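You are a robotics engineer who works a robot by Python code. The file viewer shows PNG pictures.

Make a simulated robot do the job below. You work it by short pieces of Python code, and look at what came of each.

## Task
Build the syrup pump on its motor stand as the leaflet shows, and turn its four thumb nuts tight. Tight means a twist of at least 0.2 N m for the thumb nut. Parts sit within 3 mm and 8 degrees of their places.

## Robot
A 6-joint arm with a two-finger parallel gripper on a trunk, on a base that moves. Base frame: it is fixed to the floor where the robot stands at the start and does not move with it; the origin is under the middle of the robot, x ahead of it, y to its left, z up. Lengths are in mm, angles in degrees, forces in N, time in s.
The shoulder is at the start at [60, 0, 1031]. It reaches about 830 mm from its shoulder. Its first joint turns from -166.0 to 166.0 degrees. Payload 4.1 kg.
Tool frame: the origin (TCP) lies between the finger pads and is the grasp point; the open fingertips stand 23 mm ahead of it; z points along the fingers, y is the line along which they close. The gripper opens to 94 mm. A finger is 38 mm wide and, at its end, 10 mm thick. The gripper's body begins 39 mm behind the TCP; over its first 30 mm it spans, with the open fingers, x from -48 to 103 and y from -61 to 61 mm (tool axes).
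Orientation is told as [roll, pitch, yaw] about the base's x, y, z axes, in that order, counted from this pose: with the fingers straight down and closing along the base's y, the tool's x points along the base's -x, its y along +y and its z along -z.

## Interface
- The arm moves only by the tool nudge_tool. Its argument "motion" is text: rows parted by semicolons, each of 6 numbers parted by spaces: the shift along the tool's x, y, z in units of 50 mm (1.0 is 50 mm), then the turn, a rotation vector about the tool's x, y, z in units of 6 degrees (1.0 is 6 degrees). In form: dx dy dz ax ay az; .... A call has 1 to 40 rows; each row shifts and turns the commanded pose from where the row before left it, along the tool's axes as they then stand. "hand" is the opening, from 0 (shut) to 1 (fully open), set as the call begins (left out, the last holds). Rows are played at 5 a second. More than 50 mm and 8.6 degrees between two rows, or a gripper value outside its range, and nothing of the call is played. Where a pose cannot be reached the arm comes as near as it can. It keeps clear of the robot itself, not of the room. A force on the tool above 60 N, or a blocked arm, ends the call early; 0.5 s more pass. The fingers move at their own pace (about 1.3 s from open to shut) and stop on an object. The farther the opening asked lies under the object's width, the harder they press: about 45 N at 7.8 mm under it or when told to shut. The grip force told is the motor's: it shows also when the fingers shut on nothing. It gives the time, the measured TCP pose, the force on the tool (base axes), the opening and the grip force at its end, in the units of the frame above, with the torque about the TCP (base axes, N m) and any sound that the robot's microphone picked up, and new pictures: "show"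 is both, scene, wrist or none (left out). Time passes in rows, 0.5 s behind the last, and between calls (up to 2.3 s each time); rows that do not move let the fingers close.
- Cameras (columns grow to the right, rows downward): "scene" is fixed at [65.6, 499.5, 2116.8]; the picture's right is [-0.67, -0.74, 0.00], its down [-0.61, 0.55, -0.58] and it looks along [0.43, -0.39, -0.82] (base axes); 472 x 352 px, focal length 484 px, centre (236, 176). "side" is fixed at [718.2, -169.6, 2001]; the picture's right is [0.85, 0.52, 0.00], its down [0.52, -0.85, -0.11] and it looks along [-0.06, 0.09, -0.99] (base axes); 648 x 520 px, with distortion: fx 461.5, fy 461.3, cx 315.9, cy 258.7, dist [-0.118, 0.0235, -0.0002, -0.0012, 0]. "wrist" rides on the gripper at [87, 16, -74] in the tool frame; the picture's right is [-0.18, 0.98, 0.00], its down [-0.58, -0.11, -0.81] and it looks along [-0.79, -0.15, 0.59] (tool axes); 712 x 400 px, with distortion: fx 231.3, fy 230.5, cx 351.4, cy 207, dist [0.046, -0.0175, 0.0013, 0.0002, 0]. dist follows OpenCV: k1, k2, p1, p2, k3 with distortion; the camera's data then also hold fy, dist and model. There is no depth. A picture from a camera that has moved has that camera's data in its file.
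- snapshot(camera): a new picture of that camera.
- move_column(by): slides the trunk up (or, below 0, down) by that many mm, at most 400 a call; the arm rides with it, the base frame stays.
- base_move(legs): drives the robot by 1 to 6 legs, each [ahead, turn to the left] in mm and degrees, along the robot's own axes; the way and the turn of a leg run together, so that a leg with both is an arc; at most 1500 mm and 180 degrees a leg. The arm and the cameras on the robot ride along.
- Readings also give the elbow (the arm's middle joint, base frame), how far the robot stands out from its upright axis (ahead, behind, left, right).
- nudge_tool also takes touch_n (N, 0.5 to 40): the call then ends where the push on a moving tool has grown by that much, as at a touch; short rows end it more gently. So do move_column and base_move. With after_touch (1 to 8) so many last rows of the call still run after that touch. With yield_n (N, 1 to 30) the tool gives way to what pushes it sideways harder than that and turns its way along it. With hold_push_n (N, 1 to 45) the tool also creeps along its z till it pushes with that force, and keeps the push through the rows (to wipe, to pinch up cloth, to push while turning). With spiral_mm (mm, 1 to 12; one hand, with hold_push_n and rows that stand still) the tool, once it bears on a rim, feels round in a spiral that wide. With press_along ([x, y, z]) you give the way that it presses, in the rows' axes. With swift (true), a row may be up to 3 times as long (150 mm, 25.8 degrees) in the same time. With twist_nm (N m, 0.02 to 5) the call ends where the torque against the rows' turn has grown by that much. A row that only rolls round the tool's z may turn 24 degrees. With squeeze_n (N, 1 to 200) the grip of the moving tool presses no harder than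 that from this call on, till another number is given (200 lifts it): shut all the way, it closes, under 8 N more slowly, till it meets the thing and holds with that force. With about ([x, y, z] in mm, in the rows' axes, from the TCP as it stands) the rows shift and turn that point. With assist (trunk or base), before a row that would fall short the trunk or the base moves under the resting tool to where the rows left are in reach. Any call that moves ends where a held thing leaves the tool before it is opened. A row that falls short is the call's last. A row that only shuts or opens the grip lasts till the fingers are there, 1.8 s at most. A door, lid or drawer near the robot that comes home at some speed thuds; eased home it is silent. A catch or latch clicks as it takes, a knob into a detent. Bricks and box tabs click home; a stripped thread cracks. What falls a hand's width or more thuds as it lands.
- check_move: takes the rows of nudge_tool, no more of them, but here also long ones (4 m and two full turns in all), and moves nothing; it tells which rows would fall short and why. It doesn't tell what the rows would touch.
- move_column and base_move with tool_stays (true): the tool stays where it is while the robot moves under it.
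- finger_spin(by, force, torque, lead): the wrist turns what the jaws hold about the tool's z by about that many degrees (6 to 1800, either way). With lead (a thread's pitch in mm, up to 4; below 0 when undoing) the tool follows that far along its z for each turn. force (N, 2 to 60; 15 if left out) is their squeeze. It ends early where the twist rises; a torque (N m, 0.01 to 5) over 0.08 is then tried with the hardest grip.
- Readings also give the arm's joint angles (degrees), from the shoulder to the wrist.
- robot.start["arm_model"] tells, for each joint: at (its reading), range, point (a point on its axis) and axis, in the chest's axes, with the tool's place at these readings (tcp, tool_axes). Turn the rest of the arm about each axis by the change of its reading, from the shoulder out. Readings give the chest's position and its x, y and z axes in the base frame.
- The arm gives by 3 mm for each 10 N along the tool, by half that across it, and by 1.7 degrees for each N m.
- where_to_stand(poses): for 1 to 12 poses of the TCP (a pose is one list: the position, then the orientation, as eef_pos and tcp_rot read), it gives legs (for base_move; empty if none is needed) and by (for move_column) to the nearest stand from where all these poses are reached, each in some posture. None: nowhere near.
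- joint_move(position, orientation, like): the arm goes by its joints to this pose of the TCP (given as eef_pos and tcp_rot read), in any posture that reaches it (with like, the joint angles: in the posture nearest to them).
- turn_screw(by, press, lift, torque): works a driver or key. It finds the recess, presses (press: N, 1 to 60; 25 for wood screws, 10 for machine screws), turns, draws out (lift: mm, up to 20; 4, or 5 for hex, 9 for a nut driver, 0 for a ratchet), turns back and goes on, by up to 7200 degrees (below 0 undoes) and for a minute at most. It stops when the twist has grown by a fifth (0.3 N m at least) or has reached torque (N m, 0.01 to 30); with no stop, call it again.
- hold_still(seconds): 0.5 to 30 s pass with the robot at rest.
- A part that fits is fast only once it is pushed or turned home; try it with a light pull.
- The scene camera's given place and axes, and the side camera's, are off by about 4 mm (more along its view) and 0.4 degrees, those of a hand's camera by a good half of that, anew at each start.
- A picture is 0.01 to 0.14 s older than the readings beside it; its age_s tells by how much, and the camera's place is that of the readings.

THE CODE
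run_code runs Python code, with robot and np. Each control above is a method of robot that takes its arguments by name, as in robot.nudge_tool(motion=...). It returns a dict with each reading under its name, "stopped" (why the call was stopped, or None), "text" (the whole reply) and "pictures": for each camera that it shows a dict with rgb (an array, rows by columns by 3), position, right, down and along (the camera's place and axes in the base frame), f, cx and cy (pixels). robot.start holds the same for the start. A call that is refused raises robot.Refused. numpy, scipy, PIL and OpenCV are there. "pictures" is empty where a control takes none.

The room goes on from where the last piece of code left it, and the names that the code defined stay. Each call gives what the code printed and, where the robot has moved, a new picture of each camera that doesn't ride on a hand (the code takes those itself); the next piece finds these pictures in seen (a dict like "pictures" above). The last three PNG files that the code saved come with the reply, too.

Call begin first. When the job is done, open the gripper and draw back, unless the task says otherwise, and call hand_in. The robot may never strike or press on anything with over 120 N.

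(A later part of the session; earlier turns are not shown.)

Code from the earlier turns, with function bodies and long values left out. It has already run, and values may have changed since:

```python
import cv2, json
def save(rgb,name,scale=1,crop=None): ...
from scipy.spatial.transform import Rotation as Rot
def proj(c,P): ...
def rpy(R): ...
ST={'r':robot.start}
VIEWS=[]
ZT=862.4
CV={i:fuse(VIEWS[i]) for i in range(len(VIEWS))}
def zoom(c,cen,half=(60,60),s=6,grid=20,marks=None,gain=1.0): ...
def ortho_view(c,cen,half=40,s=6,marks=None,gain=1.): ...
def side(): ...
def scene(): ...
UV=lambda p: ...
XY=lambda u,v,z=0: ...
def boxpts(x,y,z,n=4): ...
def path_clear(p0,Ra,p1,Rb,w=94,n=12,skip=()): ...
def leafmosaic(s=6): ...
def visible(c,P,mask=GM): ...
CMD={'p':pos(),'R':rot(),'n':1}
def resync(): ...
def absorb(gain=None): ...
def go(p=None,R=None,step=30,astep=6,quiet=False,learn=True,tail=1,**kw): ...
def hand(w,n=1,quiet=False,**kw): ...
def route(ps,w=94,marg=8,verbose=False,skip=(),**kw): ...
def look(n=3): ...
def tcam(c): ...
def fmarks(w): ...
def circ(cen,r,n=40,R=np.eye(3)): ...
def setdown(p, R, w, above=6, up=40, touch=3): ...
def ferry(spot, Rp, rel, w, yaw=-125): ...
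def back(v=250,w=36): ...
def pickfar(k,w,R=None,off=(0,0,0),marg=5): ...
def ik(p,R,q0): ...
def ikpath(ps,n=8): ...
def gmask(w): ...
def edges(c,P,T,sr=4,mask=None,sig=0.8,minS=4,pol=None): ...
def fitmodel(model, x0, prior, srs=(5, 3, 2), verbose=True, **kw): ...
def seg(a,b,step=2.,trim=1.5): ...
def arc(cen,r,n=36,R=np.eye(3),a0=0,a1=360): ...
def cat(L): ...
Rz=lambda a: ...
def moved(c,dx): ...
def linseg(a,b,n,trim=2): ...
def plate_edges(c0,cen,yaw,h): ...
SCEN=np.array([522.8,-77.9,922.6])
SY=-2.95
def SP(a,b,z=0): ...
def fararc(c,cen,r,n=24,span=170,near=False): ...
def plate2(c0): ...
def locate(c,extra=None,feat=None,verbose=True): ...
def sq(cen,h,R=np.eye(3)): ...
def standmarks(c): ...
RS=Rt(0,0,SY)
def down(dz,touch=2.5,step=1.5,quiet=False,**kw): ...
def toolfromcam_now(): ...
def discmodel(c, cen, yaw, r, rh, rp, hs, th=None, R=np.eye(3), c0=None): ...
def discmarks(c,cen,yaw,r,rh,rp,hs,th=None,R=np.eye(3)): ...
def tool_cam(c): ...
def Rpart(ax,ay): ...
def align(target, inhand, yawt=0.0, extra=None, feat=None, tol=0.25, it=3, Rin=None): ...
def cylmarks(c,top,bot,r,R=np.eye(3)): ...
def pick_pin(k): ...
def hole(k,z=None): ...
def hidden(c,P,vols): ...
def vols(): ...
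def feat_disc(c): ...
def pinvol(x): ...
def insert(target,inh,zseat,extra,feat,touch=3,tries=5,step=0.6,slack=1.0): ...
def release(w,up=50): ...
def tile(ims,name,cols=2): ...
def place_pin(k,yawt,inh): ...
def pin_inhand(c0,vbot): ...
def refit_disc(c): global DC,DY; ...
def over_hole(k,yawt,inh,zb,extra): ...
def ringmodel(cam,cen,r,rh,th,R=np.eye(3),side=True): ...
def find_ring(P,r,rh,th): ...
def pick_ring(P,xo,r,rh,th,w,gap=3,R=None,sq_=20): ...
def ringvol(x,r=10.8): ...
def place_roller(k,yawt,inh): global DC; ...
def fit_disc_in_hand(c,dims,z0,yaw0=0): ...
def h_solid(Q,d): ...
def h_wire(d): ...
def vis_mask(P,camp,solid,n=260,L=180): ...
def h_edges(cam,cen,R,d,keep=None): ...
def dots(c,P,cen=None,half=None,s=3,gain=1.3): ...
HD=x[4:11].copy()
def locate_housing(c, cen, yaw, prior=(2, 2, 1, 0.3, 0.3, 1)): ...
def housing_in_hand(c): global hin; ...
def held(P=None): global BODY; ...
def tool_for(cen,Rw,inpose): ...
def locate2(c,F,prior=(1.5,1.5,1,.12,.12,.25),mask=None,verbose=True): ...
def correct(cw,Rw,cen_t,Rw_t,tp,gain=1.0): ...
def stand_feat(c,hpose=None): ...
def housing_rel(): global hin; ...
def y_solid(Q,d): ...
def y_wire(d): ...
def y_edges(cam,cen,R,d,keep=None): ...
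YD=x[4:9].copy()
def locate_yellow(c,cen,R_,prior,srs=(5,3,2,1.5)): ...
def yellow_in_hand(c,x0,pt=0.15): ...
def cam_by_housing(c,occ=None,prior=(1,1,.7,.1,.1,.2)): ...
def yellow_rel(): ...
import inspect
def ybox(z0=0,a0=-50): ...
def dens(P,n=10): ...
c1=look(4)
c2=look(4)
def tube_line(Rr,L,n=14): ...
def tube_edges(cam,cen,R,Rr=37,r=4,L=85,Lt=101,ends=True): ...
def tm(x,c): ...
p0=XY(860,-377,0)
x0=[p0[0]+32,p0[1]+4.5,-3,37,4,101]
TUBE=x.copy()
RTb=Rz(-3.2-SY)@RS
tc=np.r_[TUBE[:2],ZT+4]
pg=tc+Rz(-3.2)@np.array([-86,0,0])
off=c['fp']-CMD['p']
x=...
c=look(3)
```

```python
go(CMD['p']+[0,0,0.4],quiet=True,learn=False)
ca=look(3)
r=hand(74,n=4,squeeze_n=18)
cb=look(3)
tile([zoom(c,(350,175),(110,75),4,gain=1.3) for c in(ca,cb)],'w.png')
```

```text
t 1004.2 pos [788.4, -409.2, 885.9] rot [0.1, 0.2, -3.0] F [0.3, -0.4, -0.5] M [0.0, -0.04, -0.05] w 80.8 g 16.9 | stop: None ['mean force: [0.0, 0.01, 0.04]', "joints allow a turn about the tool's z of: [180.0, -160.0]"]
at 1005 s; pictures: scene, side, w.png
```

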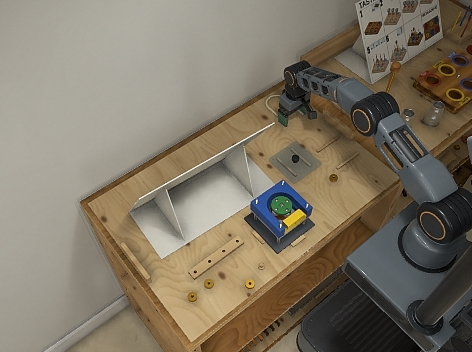

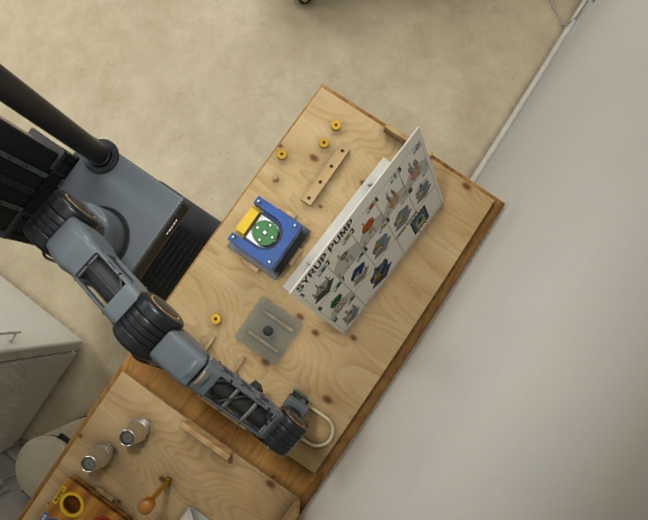

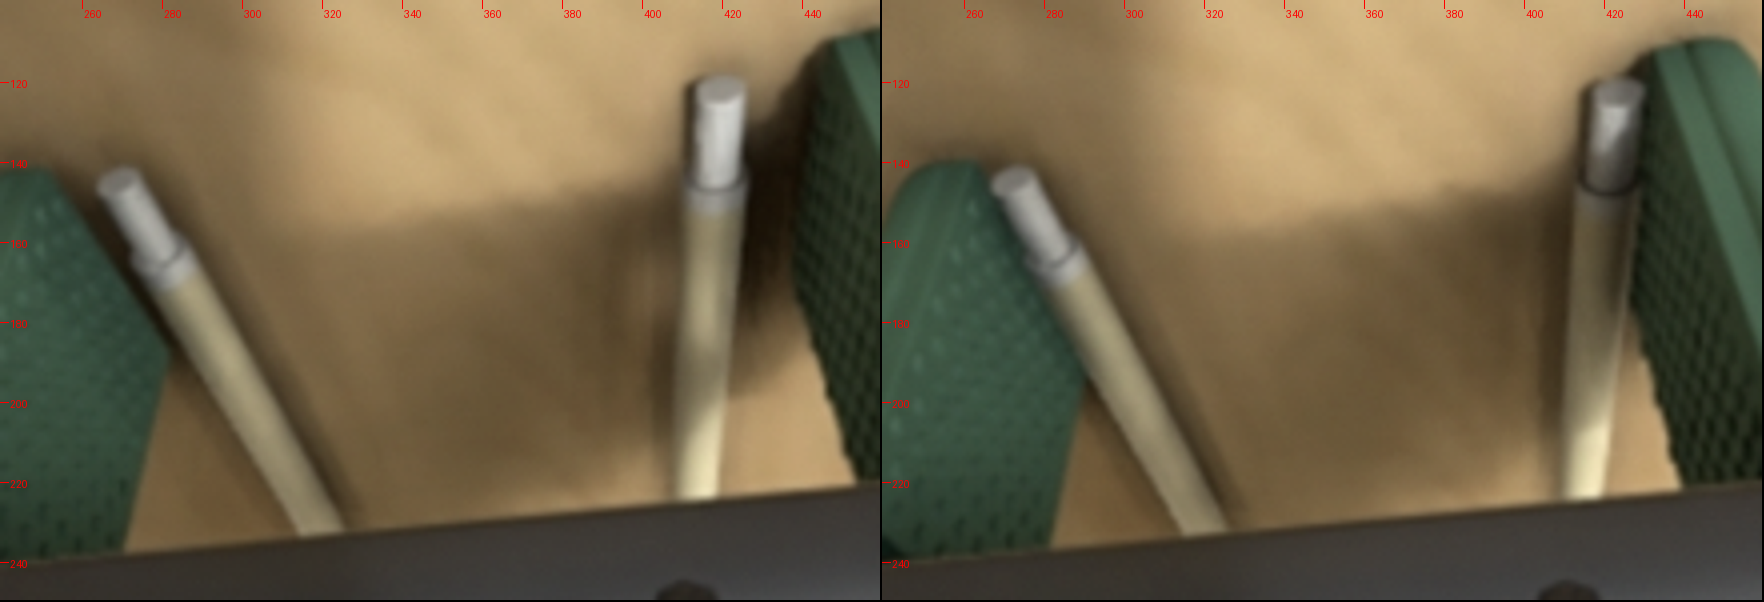

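```python
r=hand(60,n=2,squeeze_n=30)
cb=look(4)
go(CMD['p']+[0,0,15],step=3,quiet=False,learn=False)
cc=look(4)
tile([zoom(c,(350,175),(110,75),4,gain=1.3) for c in(cb,cc)],'w.png')
def tube_in_hand(c,x0=None,verbose=True):
    t=tool_cam(c);t['_f']=c['rgb'].astype(np.float32)
    Rb=np.diag([-1.,1,-1])
    def pose(x):
        R=Rb@Rot.from_euler('xyz',x[3:6],degrees=True).as_matrix()
        return x[:3]-R@np.array([-77,0,0]),R
    x=fitmodel(lambda x:[(t,*tube_edges(t,*pose(x),37.1,3.5,85,102),gmask(c['w']-1))],[-8,0,18.9,0,0,0] if x0 is None else x0,[2,.3,.5,.4,3,.5],srs=(3,2,1.5),minS=2,verbose=verbose)
    return pose(x),x,t
for c in(cb,cc): ps,x,t=tube_in_hand(c);print(ps[0])
```

```text
t 1005.5 pos [788.4, -409.2, 885.9] rot [0.1, 0.2, -3.0] F [0.2, -0.8, 0.1] M [0.02, -0.03, -0.01] w 80.7 g 26.0 | stop: None ['mean force: [-0.26, 0.24, -0.07]', "joints allow a turn about the tool's z of: [180.0, -160.0]"]
t 1007.3 pos [789.6, -409.1, 900.4] rot [0.0, 0.2, -2.9] F [0.1, -0.8, -0.5] M [0.01, 0.04, -0.02] w 80.7 g 25.8 | stop: None ["joints allow a turn about the tool's z of: [180.0, -160.0]"]
fit [-9.19 -0.14 20.24  0.32 -0.44 -0.01] sd [0.51 0.13 0.32 0.38 0.53 0.19] n 31 rms 1.03
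[-86.18  -0.15  19.66]
fit [-8.29  0.63 19.71  0.32  0.38 -0.75] sd [2.   0.18 0.35 0.38 0.5  0.22] n 20 rms 0.72
[-85.28  -0.37  20.22]
at 1008 s; pictures: scene, side, w.png
```

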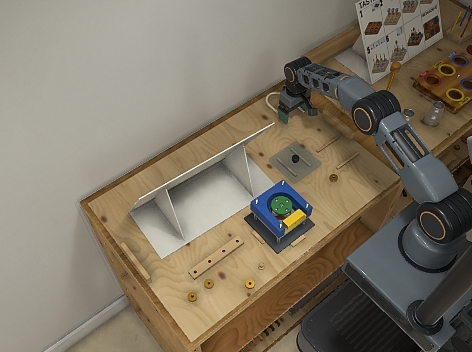

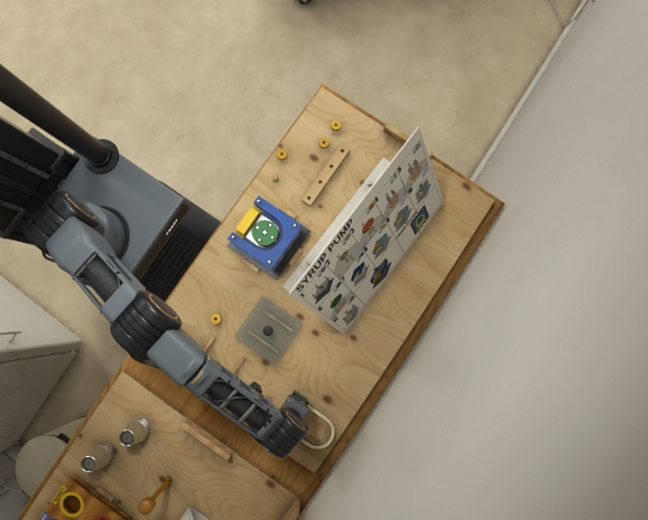

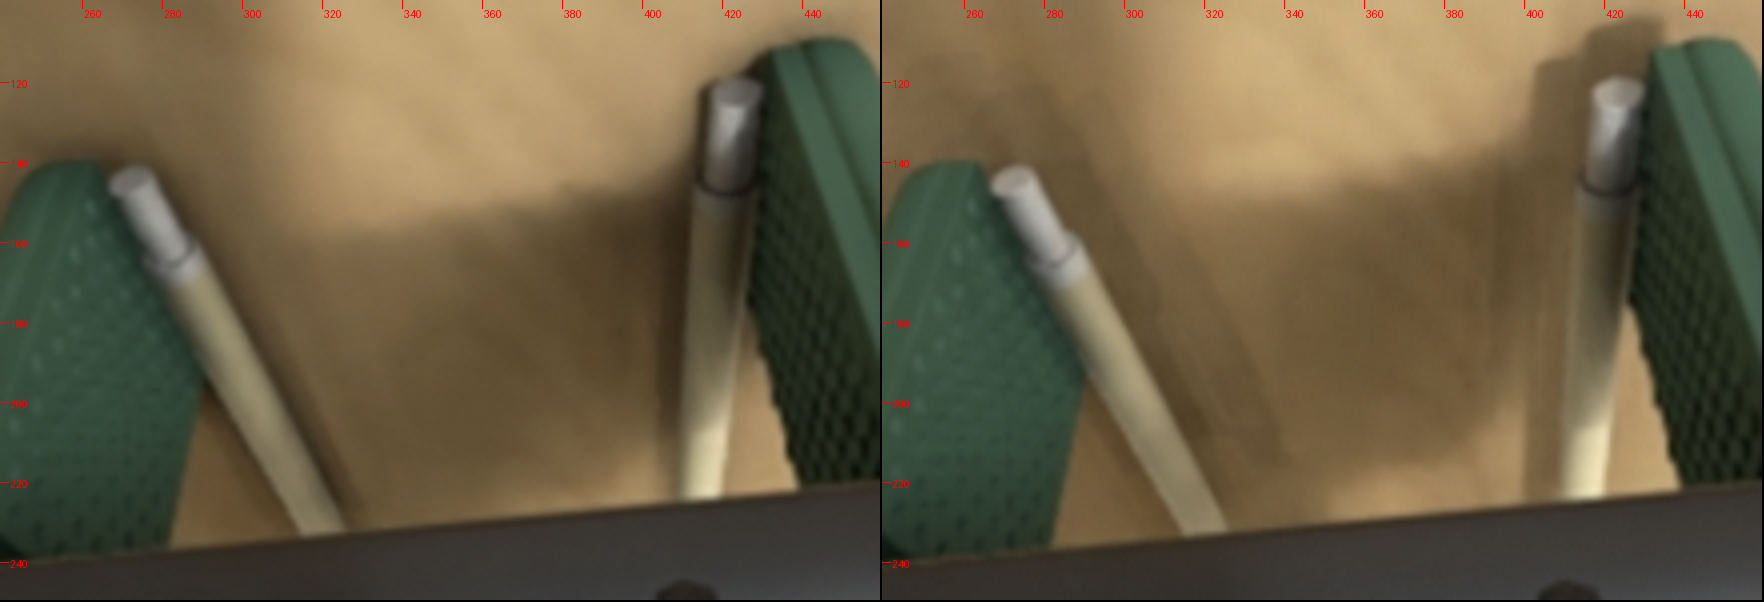

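```python
tin=(np.array([-85.7,0,19.2]),np.diag([-1.,1,-1]))
Pt=tin[0]+tube_line(37,102)[0]@tin[1].T
held(np.vstack([Pt+[0,0,4],Pt-[4,0,0]]))
go(np.r_[CMD['p'][:2],1010],step=10,quiet=True)
p,R=tool_for(SP(-1,0,70),Rz(SY),tin);print(p,rpy(R))
route([(np.r_[XY(441,-370,0)[:2],1030],R),(np.r_[p[:2],1030],R)],w=82,verbose=True,step=20,marg=5)
c=look(4)
ps,x,t=tube_in_hand(c);print(ps[0])
save(zoom(c,(356,150),(180,100),5,gain=1.2),'w.png')
```

```text
[ 436.21  -73.44 1011.8 ] [ 0.    0.   -2.95]
[ 422. -391. 1030.] [ 0.  0. -3.] {'L': 599, 'leafG': 175, 'wallG': 69, 'tableB': 126, 'leafA': 188, 'wallA': 141, 'block': 668, 'stand': 203} 
[ 436.  -73. 1030.] [ 0.  0. -3.] {'L': 362, 'leafG': 139, 'wallG': 404, 'tableB': 144, 'leafA': 180, 'wallA': 477, 'block': 382, 'stand': 28} 
fit [-7.88 -0.55 19.2  -0.1   2.31 -0.18] sd [0.5  0.11 0.34 0.38 0.58 0.18] n 22 rms 0.75
[-84.82  -0.78  22.3 ]
at 1019 s; pictures: scene, side, w.png
```

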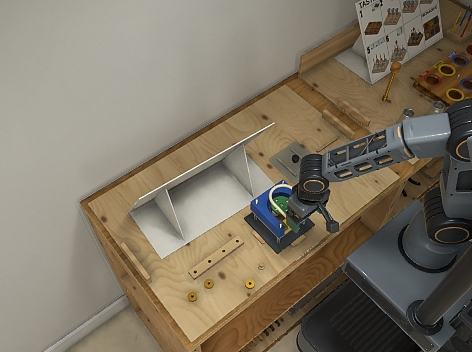

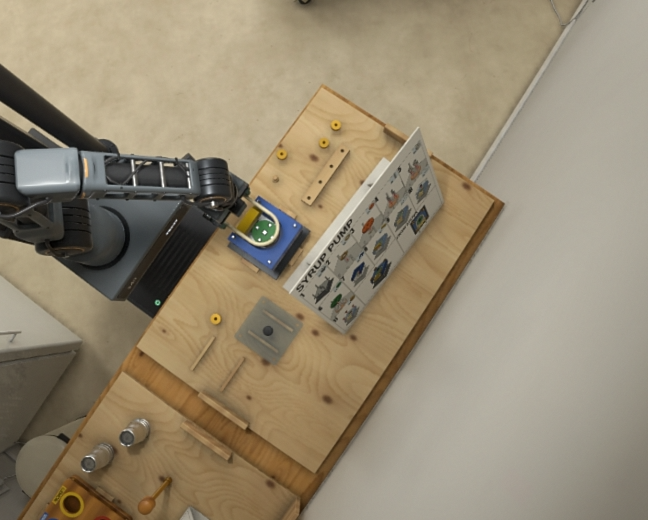

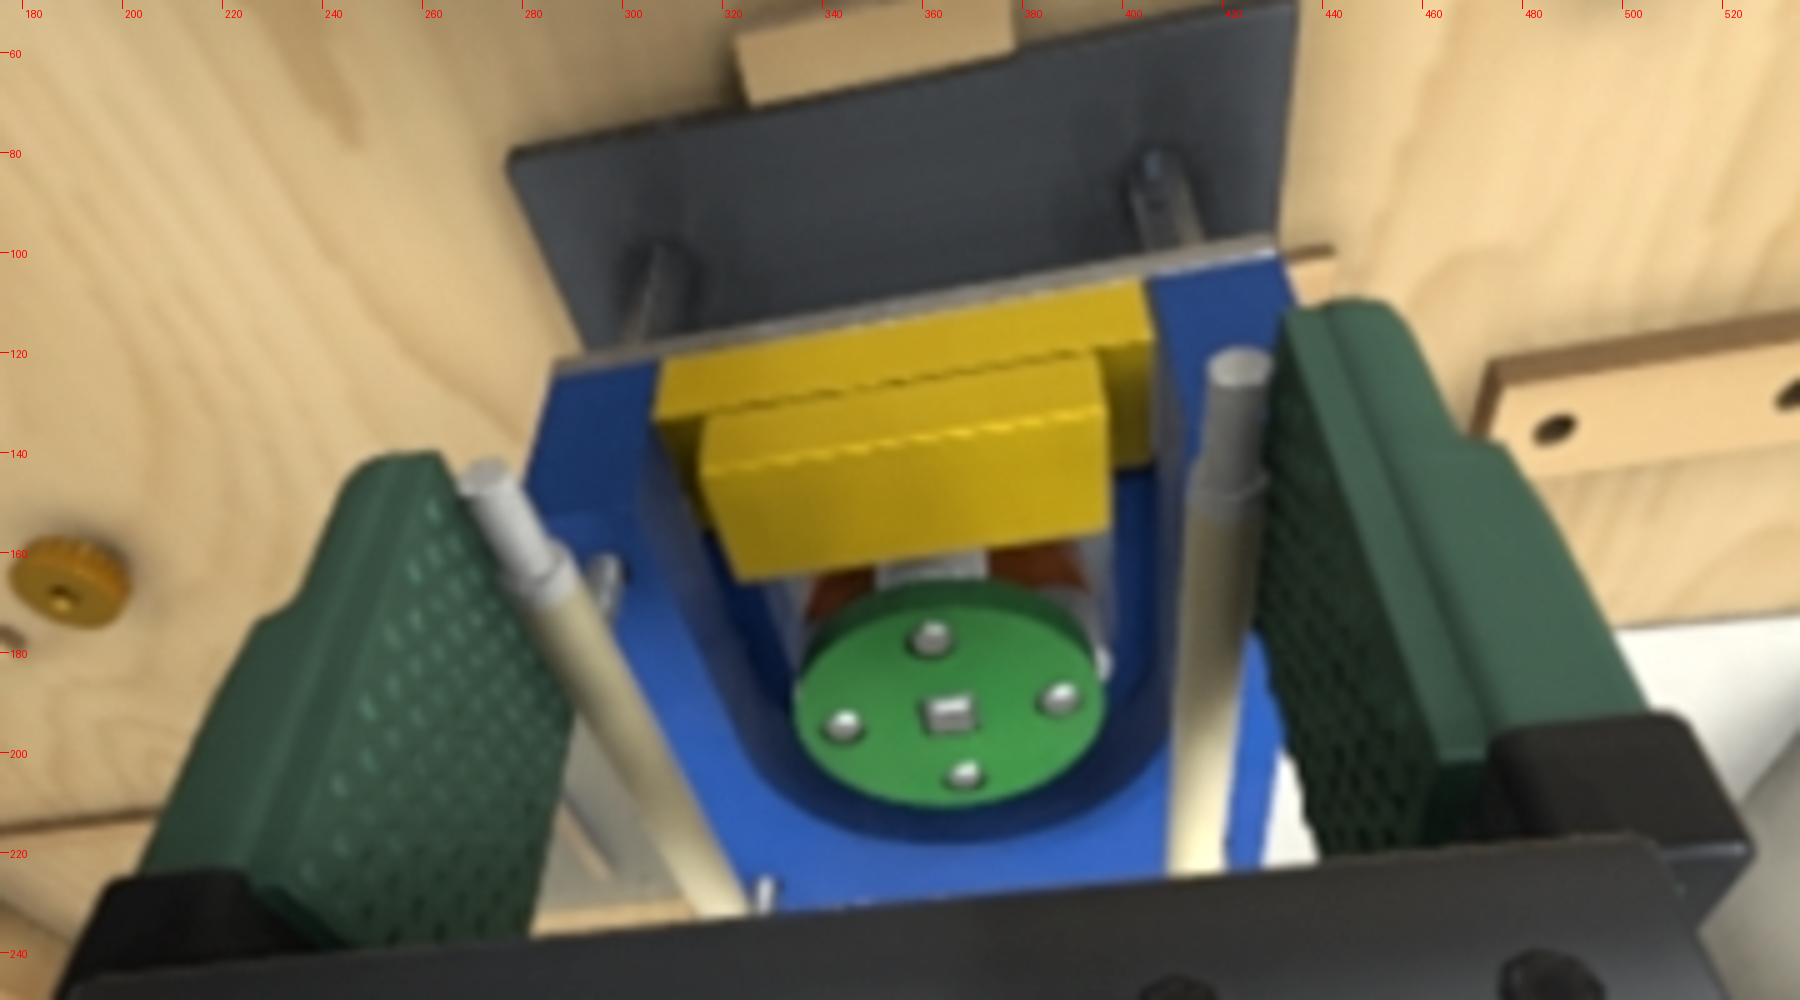

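```python
def yvols(): return [SCEN+boxpts((-61.5,-38.5),(-l,l),z,2)@Rz(SY).T for l,z in((40,(0.3,15.5)),(30.7,(15,31.2)))]
def y_edges(c):
    L=[];h=YD[4]
    for a in(-62,-38): L.append(linseg(SP(a,-YD[3],h),SP(a,YD[3],h),14))
    for s in(-1,1):
        L+= [linseg(SP(-62,s*YD[3],h),SP(-38,s*YD[3],h),6),linseg(SP(-62,s*YD[3],16),SP(-62,s*YD[3],h),5),linseg(SP(-62,s*YD[3],16),SP(-62,s*YD[1],16),3)]
    L.append(linseg(SP(-62,-61,0),SP(-62,61,0),20))
    return cat(L)
def tubemask(c):
    t=tool_cam(c);m=gmask(c['w']+1).copy()
    P=tin[0]+tube_line(37,106,40)[0]@tin[1].T
    for p in P:
        uv=proj(t,p);rad=231*5.2/((p-t['position'])@t['along'])
        cv2.circle(m,(int(round(uv[0])),int(round(uv[1]))),int(rad),0,-1)
    return m
def cam_by_pump(c,mask,prior=(1,1,.7,.1,.1,.2),extra=()):
    P,T,k=h_edges(c,SCEN,Rz(SY),HD)
    vol=[np.vstack([circ(SP(0,0,z),31.5) for z in(3,37)])]+[np.vstack([circ(SP(a,b,z),3.6,8) for z in (38,56)]) for a in(-50,50) for b in(-50,50)]+yvols()+list(extra)
    k=~hidden(c,P,vol);F=cat([(P[k],T[k]),y_edges(c)])
    return locate2(c,F,prior,mask=mask),F[0]
def tube_rel():
    c=look(4);d,P=cam_by_pump(c,tubemask(c));cw=d['fp']+d['fR']@tin[0];Rw=d['fR']@tin[1]
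    print('tube at',Rz(SY).T@(cw-SCEN),'ends',Rz(SY).T@(d['fp']+d['fR']@[0,0,19.2]-SCEN),'rot',np.degrees(Rot.from_matrix(Rz(SY).T@Rw).as_rotvec()),'vis-fused',d['fp']-c['fp'],'F',ST['r']['mean force'])
    return d,P,cw,Rw
d,P,cw,Rw=tube_rel()
correct(cw,Rw,SP(-1,0,86),Rz(SY),d['fp'])
r=down(36,touch=3,step=4)
d,P,cw,Rw=tube_rel()
save(dots(d,P,s=7),'w.png')
```

```text
fit [-0.92  0.09 -0.97 -0.04  0.05  0.24] sd [0.21 0.32 0.26 0.08 0.07 0.06] n 135 rms 0.65
tube at [-2.17  1.01 84.45] ends [-87.87   0.72  84.76] rot [-0.09  0.21  0.2 ] vis-fused [-0.9   0.38 -1.03] F [-0.21, -0.18, -0.34]
down free  z 994.6 tip over plate 49.0 F [1.1, -0.4, 0.4] M [0.02, 0.02, -0.01] w 80.7 []
fit [-1.11 -0.32 -1.55 -0.04  0.02  0.12] sd [0.29 0.35 0.29 0.09 0.09 0.12] n 77 rms 0.98
tube at [-0.1  -0.32 51.28] ends [-85.8   -0.46  51.64] rot [-0.11  0.24  0.09] vis-fused [-1.09 -0.19 -1.56] F [0.01, 0.04, -0.33]
at 1023 s; pictures: scene, side, w.png
```

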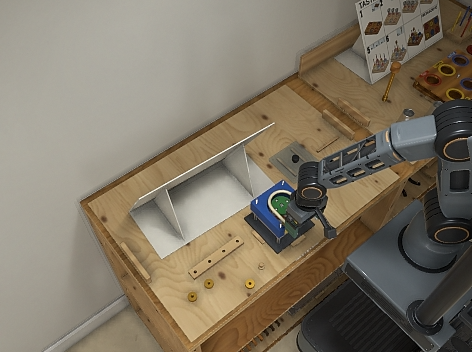

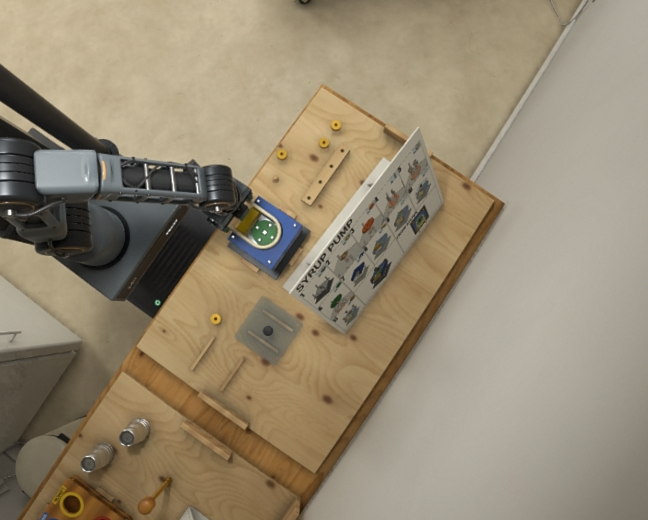

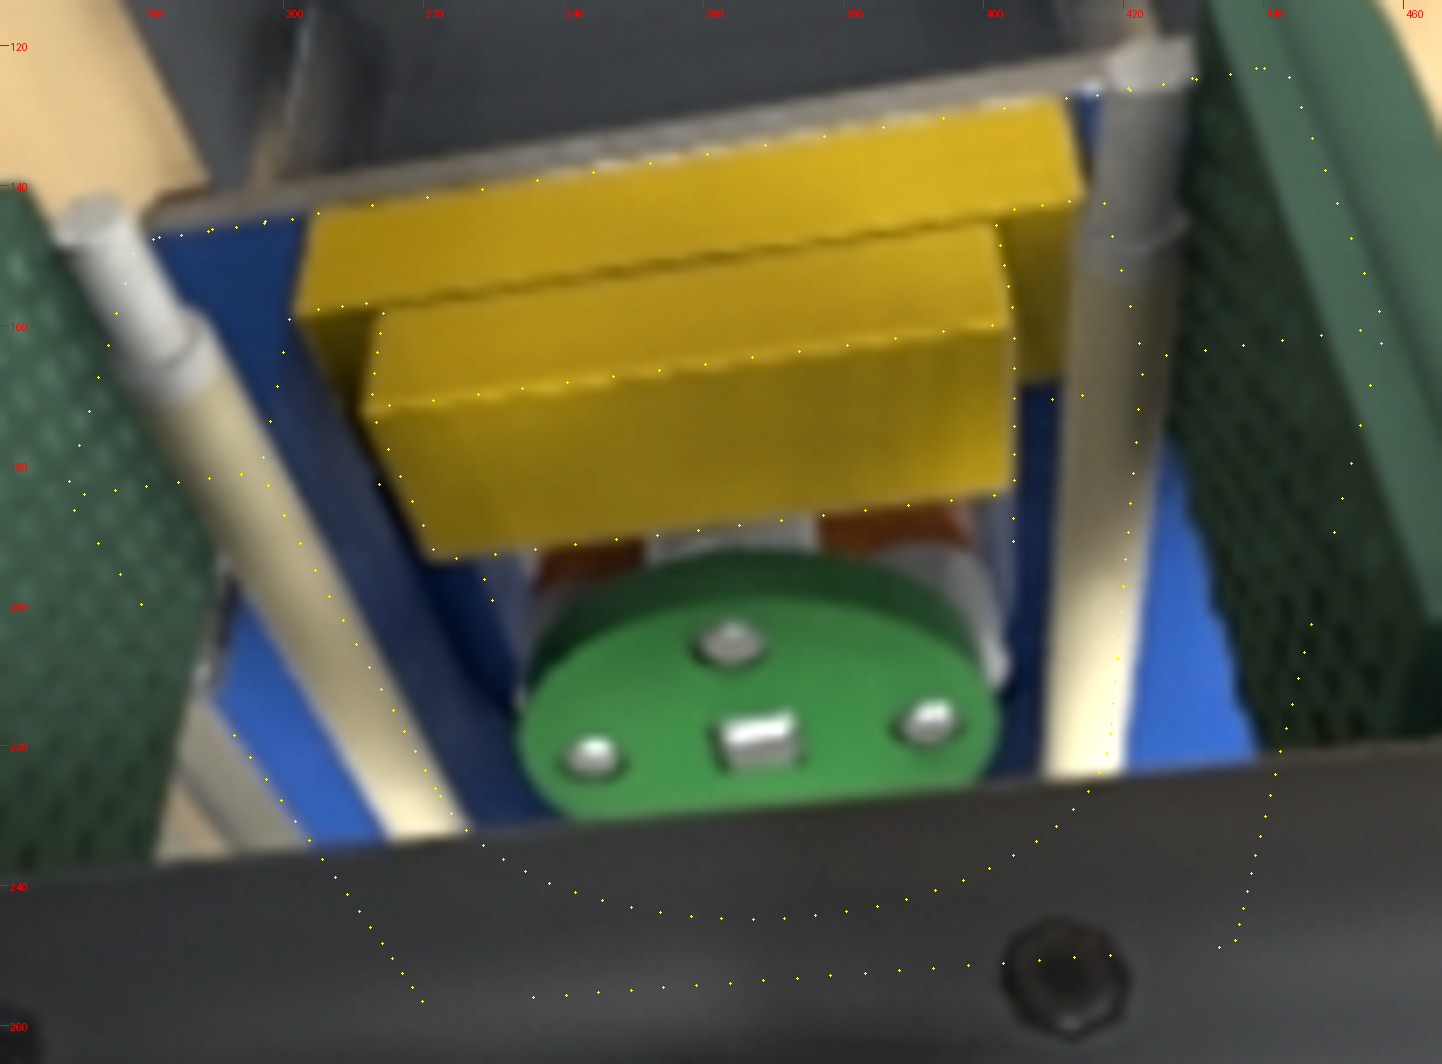

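```python
go(CMD['p']+Rz(SY)@np.array([-0.7,0.2,0]),quiet=True,learn=False)
r=down(14,touch=1.8,step=1.0)
d,P,cw,Rw=tube_rel()
save(zoom(d,(356,170),(130,75),7,gain=1.2),'w.png')
```

```text
down free  z 980.6 tip over plate 35.0 F [-0.3, -0.2, 0.3] M [0.0, -0.05, -0.01] w 80.7 []
fit [ 0.11  0.31 -1.81 -0.02 -0.04 -0.06] sd [0.26 0.34 0.25 0.09 0.09 0.12] n 71 rms 0.86
tube at [-0.77  0.8  37.23] ends [-86.47   0.85  37.37] rot [-0.03  0.09 -0.03] vis-fused [ 0.14  0.2  -1.74] F [0.35, 0.33, -0.4]
at 1027 s; pictures: scene, side, w.png
```

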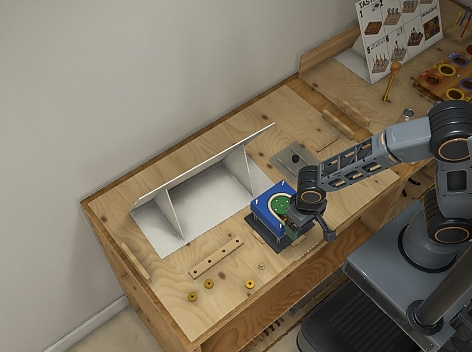

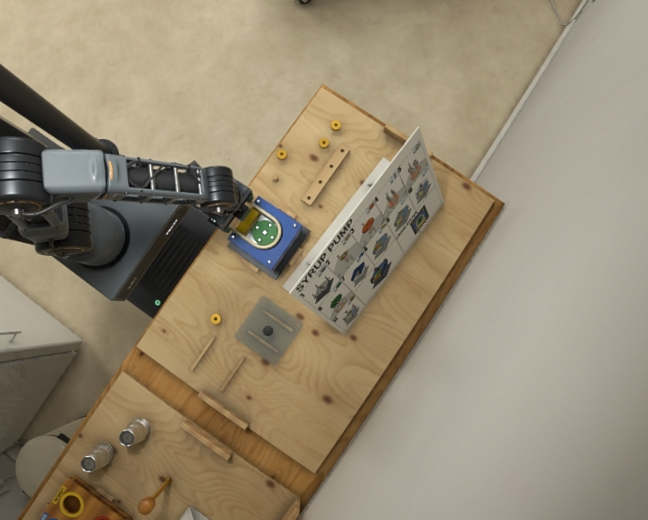

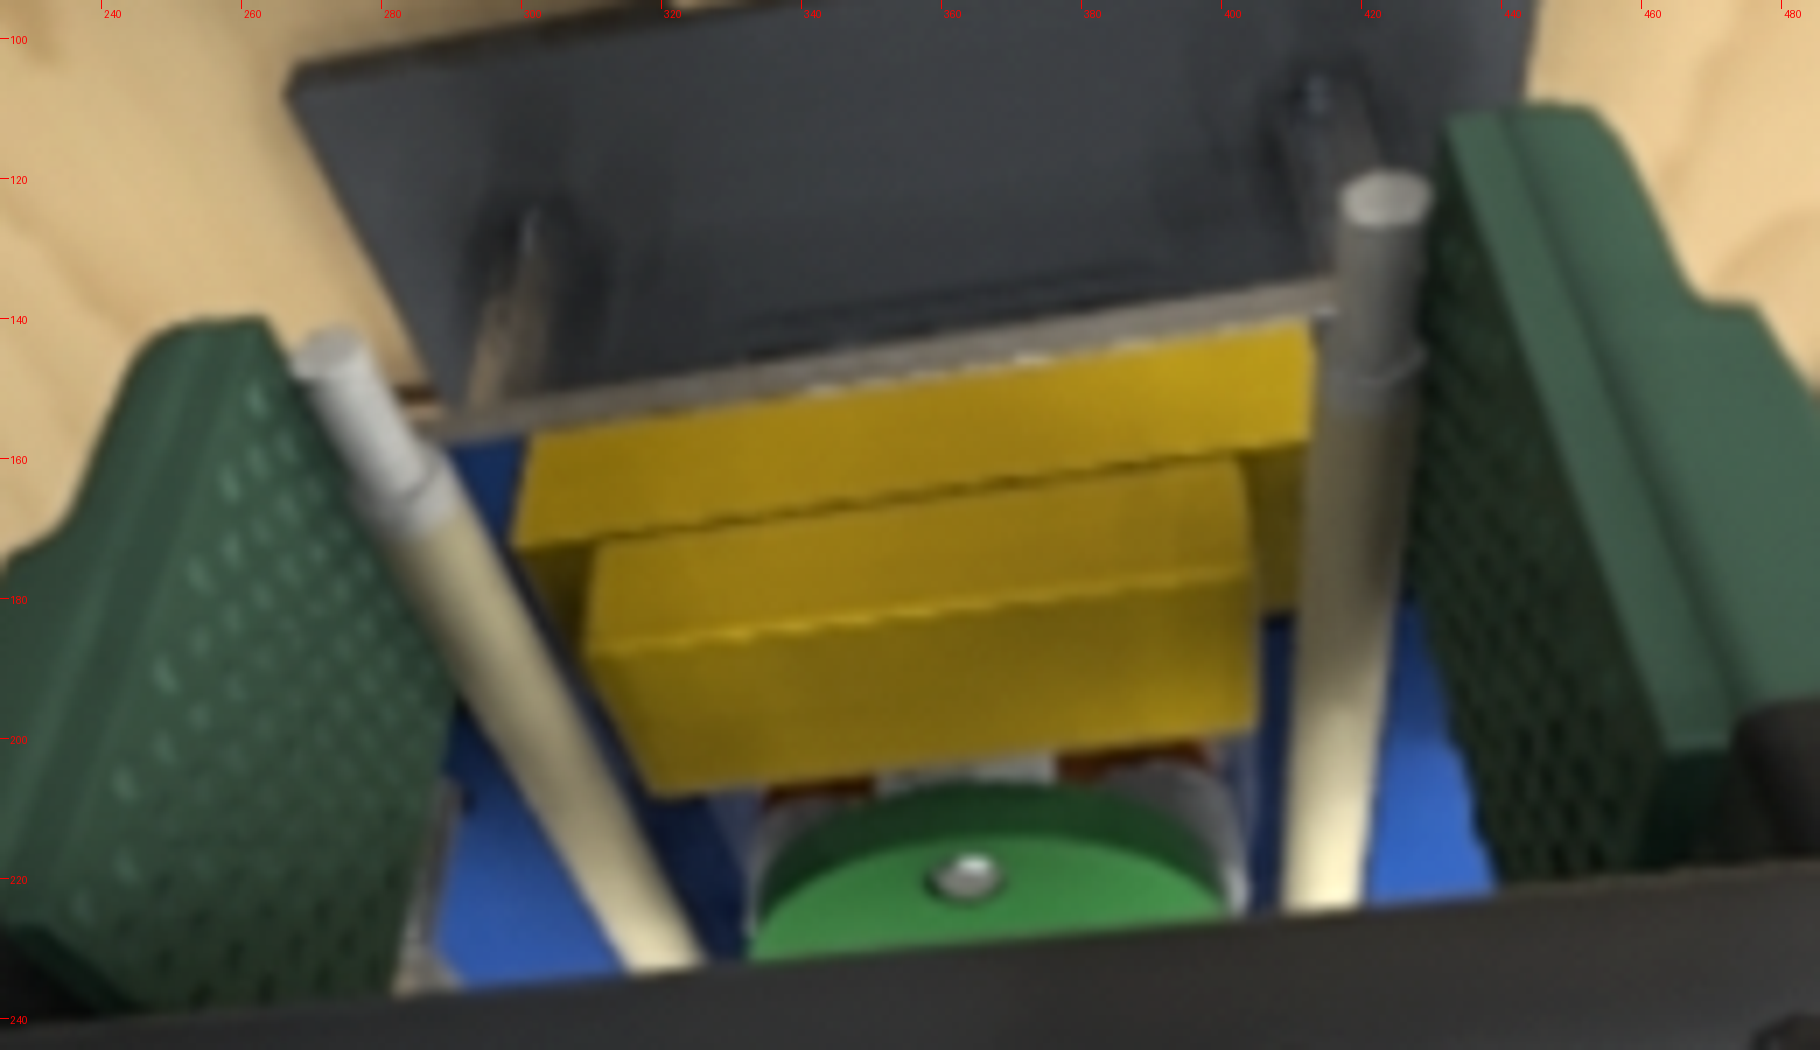

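```python
r=down(20,touch=1.8,step=1.0)
d,P,cw,Rw=tube_rel()
save(zoom(d,(356,170),(130,75),7,gain=1.2),'w.png')
print(ST['r']['moment'])
```

```text
down TOUCH  z 962.8 tip over plate 17.2 F [-0.8, 0.7, 0.1] M [0.01, -0.03, -0.01] w 80.6 []
fit [-0.51 -0.12 -1.81  0.01  0.03 -0.03] sd [0.51 0.39 0.38 0.09 0.1  0.17] n 28 rms 0.79
tube at [-0.6   0.71 19.68] ends [-86.3    0.55  19.17] rot [ 0.13 -0.34  0.1 ] vis-fused [-0.55 -0.14 -1.86] F [-0.03, 0.08, 0.38]
[0.0, -0.04, -0.04]
at 1032 s; pictures: scene, side, w.png
```

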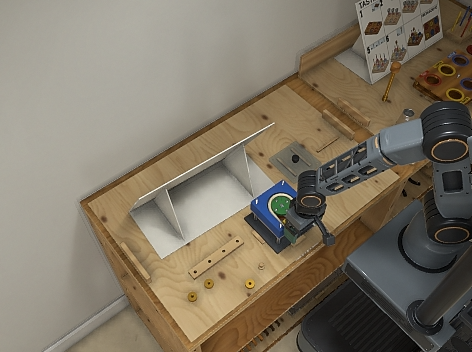

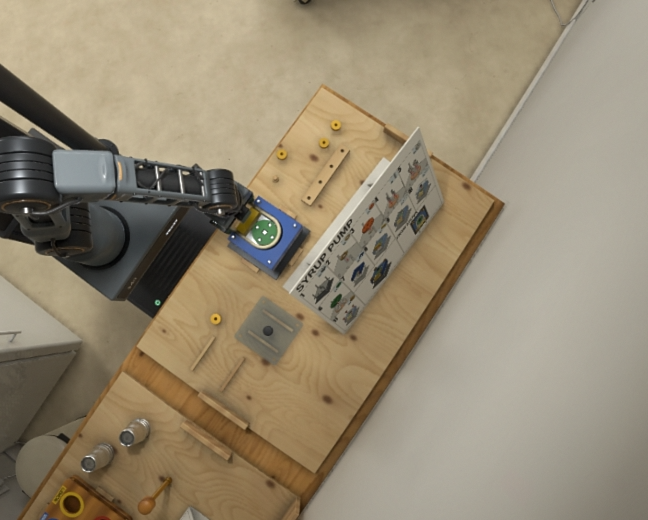

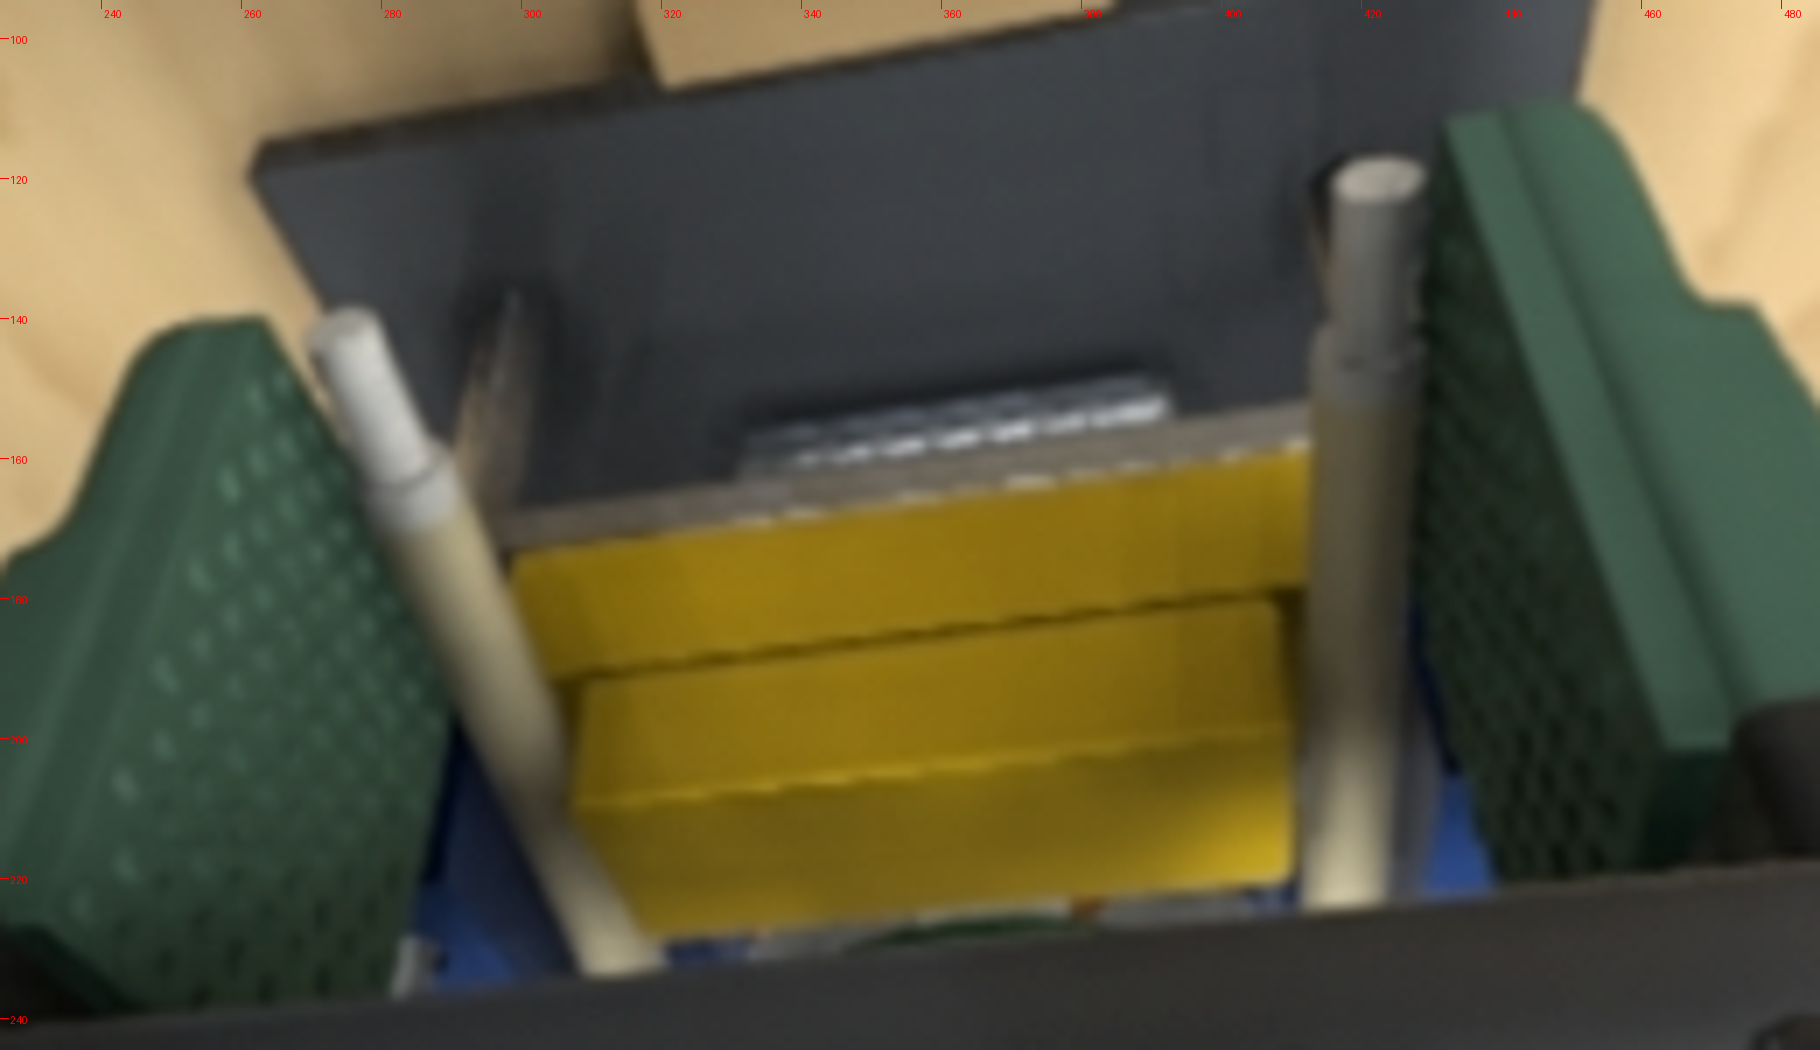

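```python
c=CV[len(VIEWS)-1]
ps,x,t=tube_in_hand(c,[-8,0,18.9,0,-8,0]);print(ps[0])
s=side(12) if 'n' in inspect.signature(side).parameters else side()
sc=scene(12) if 'n' in inspect.signature(scene).parameters else scene()
tile([ortho_view(k,SP(-10,0,38),80,5.5,marks=[circ(SP(0,0,38.3),41.5),circ(SP(0,0,38),31)][:m]) for m in(0,2) for k in(s,sc)],'w.png')
```

```text
fit [ -8.55  -0.18  19.17   0.08 -10.49  -0.18] sd [0.58 0.12 0.34 0.38 0.96 0.24] n 21 rms 0.92
[-84.26  -0.42   5.15]
at 1032 s; pictures: w.png
```

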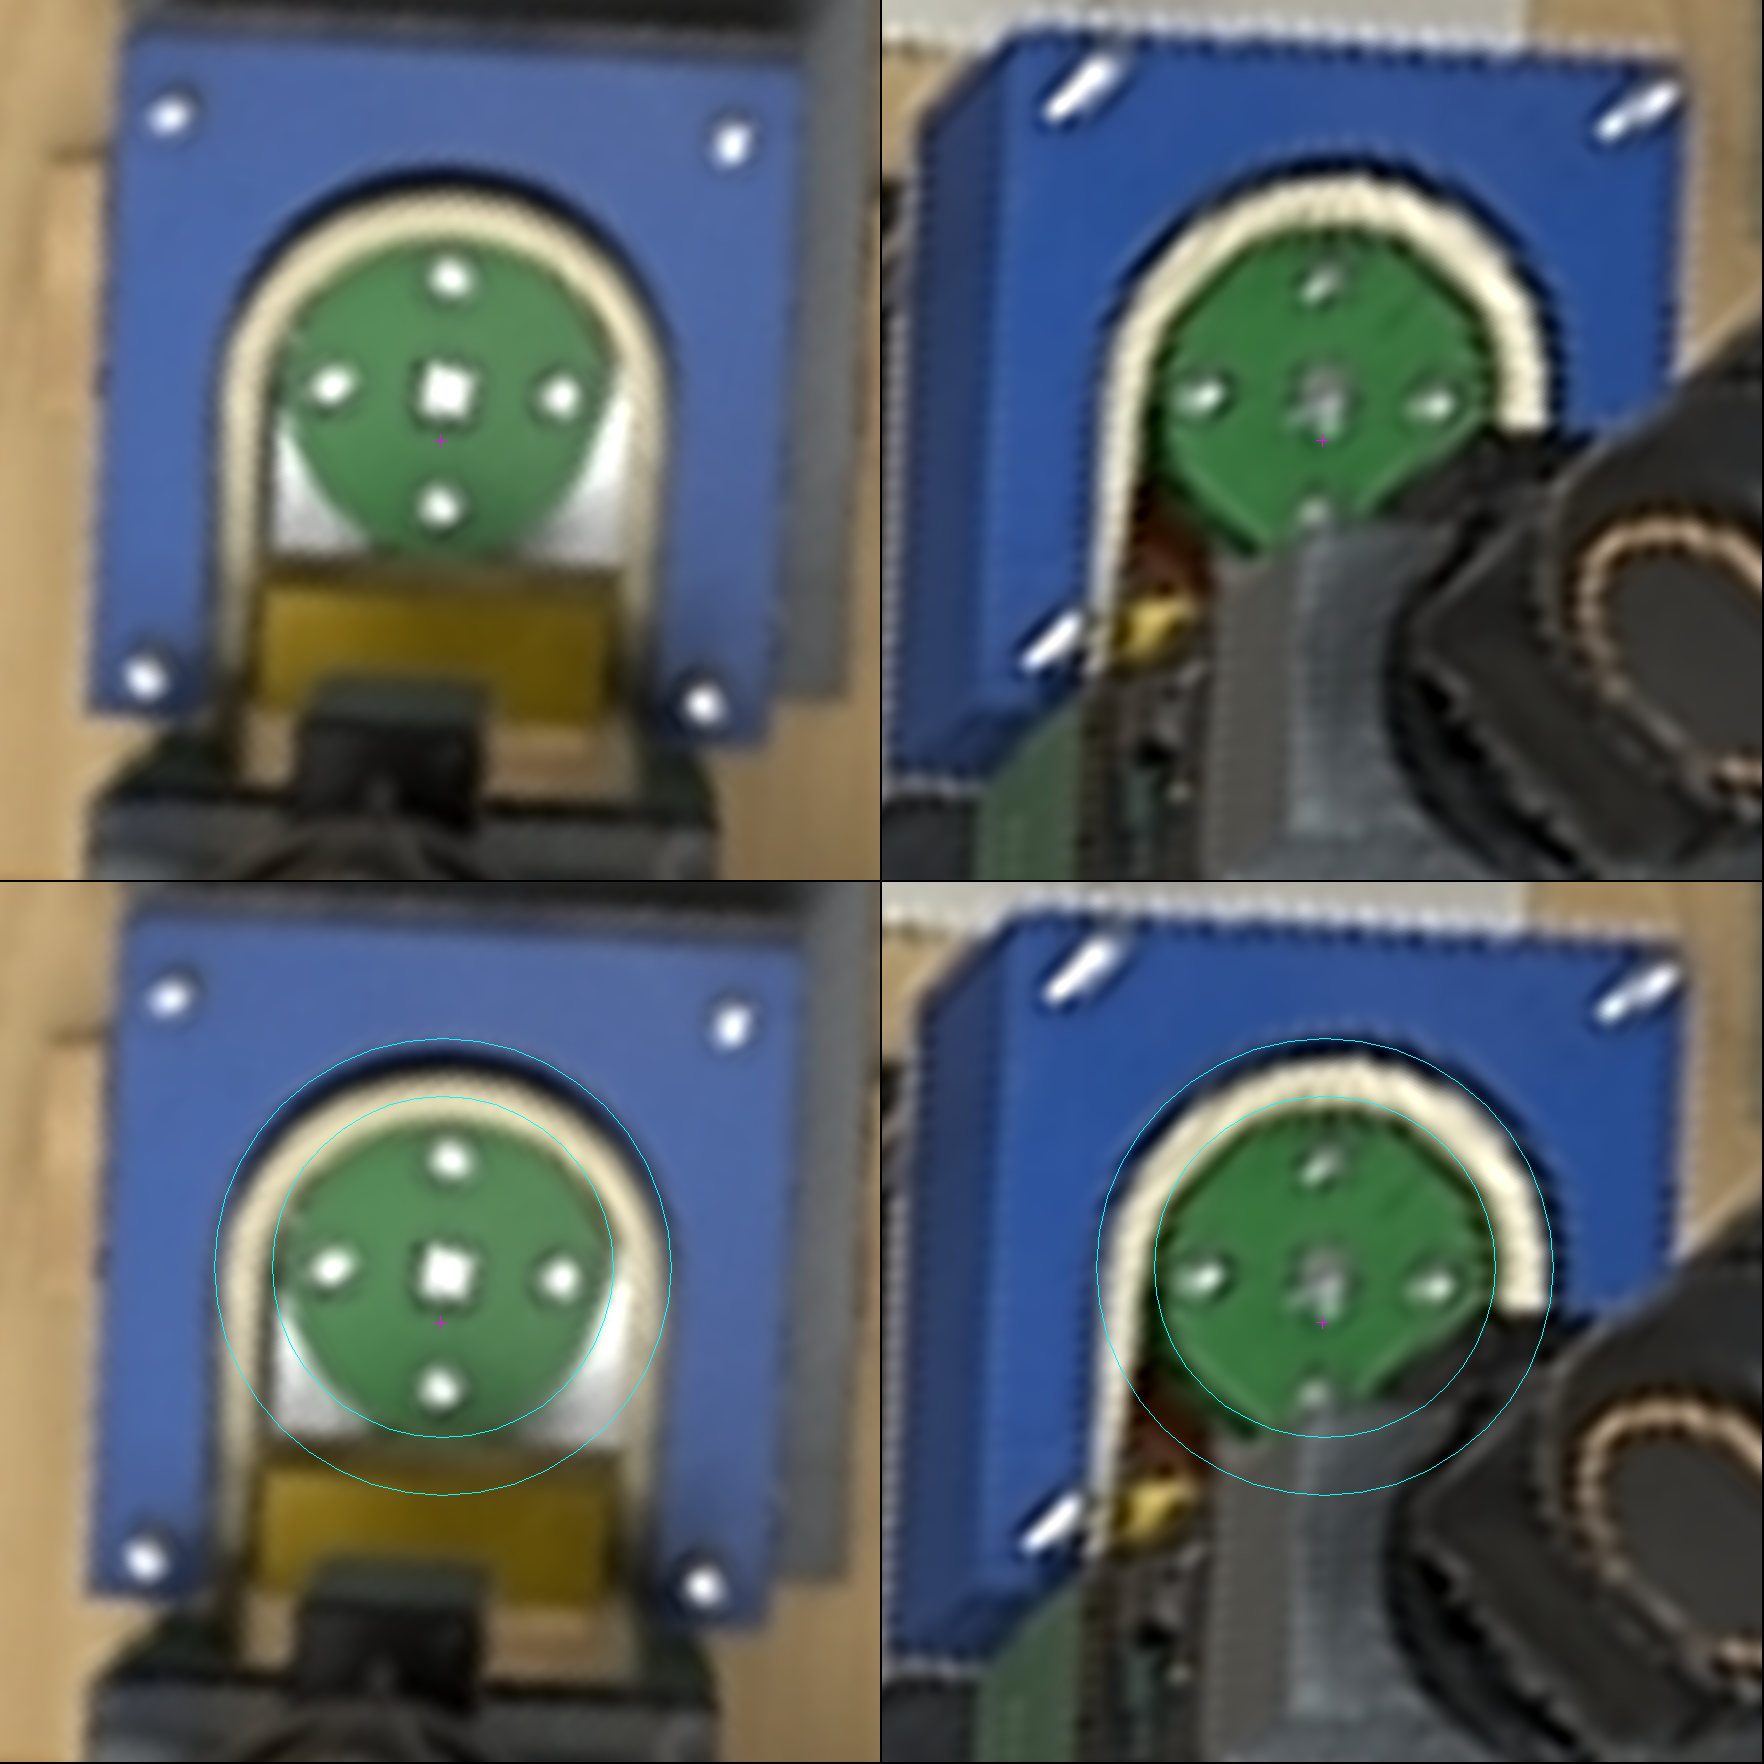

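```python
def sideview(n=6):
    a=[side() for _ in range(n//3)];return dict(a[0],rgb=np.mean([k['rgb'] for k in a],0))
go(CMD['p']+[0,0,3],step=1,quiet=True,learn=False)
r=go(CMD['p']+Rz(SY)@[2.8,0,0],step=0.7,touch_n=3,learn=False)
g=CMD['p']+CMD['R']@[-8.5,0,19.2]
dR=Rz(SY)@Rot.from_euler('y',5.5,degrees=True).as_matrix()@Rz(SY).T
r=go(g+dR@(CMD['p']-g),dR@CMD['R'],step=1,astep=0.5,touch_n=2.5,learn=False)
c=look(4)
ps,x,t=tube_in_hand(c,[-8,0,18.9,0,-10,0]);print(ps[0])
s=sideview();sc=scene()
tile([ortho_view(k,SP(-10,0,36),80,5.5) for k in(s,sc)]+[zoom(c,(356,170),(110,75),4,gain=1.2)],'w.png')
```

```text
t 1034.7 pos [440.6, -73.6, 965.6] rot [0.1, -0.4, -2.8] F [-0.5, -0.8, 0.7] M [-0.02, 0.0, 0.0] w 80.6 g 25.6 | stop: None ["joints allow a turn about the tool's z of: [130.0, -210.0]"]
t 1037.3 pos [442.9, -74.1, 966.4] rot [-0.1, 5.4, -2.9] F [-0.1, 0.1, 0.2] M [-0.02, 0.0, 0.0] w 80.6 g 26.0 | stop: None ["joints allow a turn about the tool's z of: [130.0, -210.0]"]
fit [-6.47 -0.22 19.18  0.17 -9.09 -0.68] sd [0.49 0.11 0.35 0.32 0.94 0.18] n 16 rms 0.55
[-82.5   -1.12   7.03]
at 1038 s; pictures: scene, side, w.png
```

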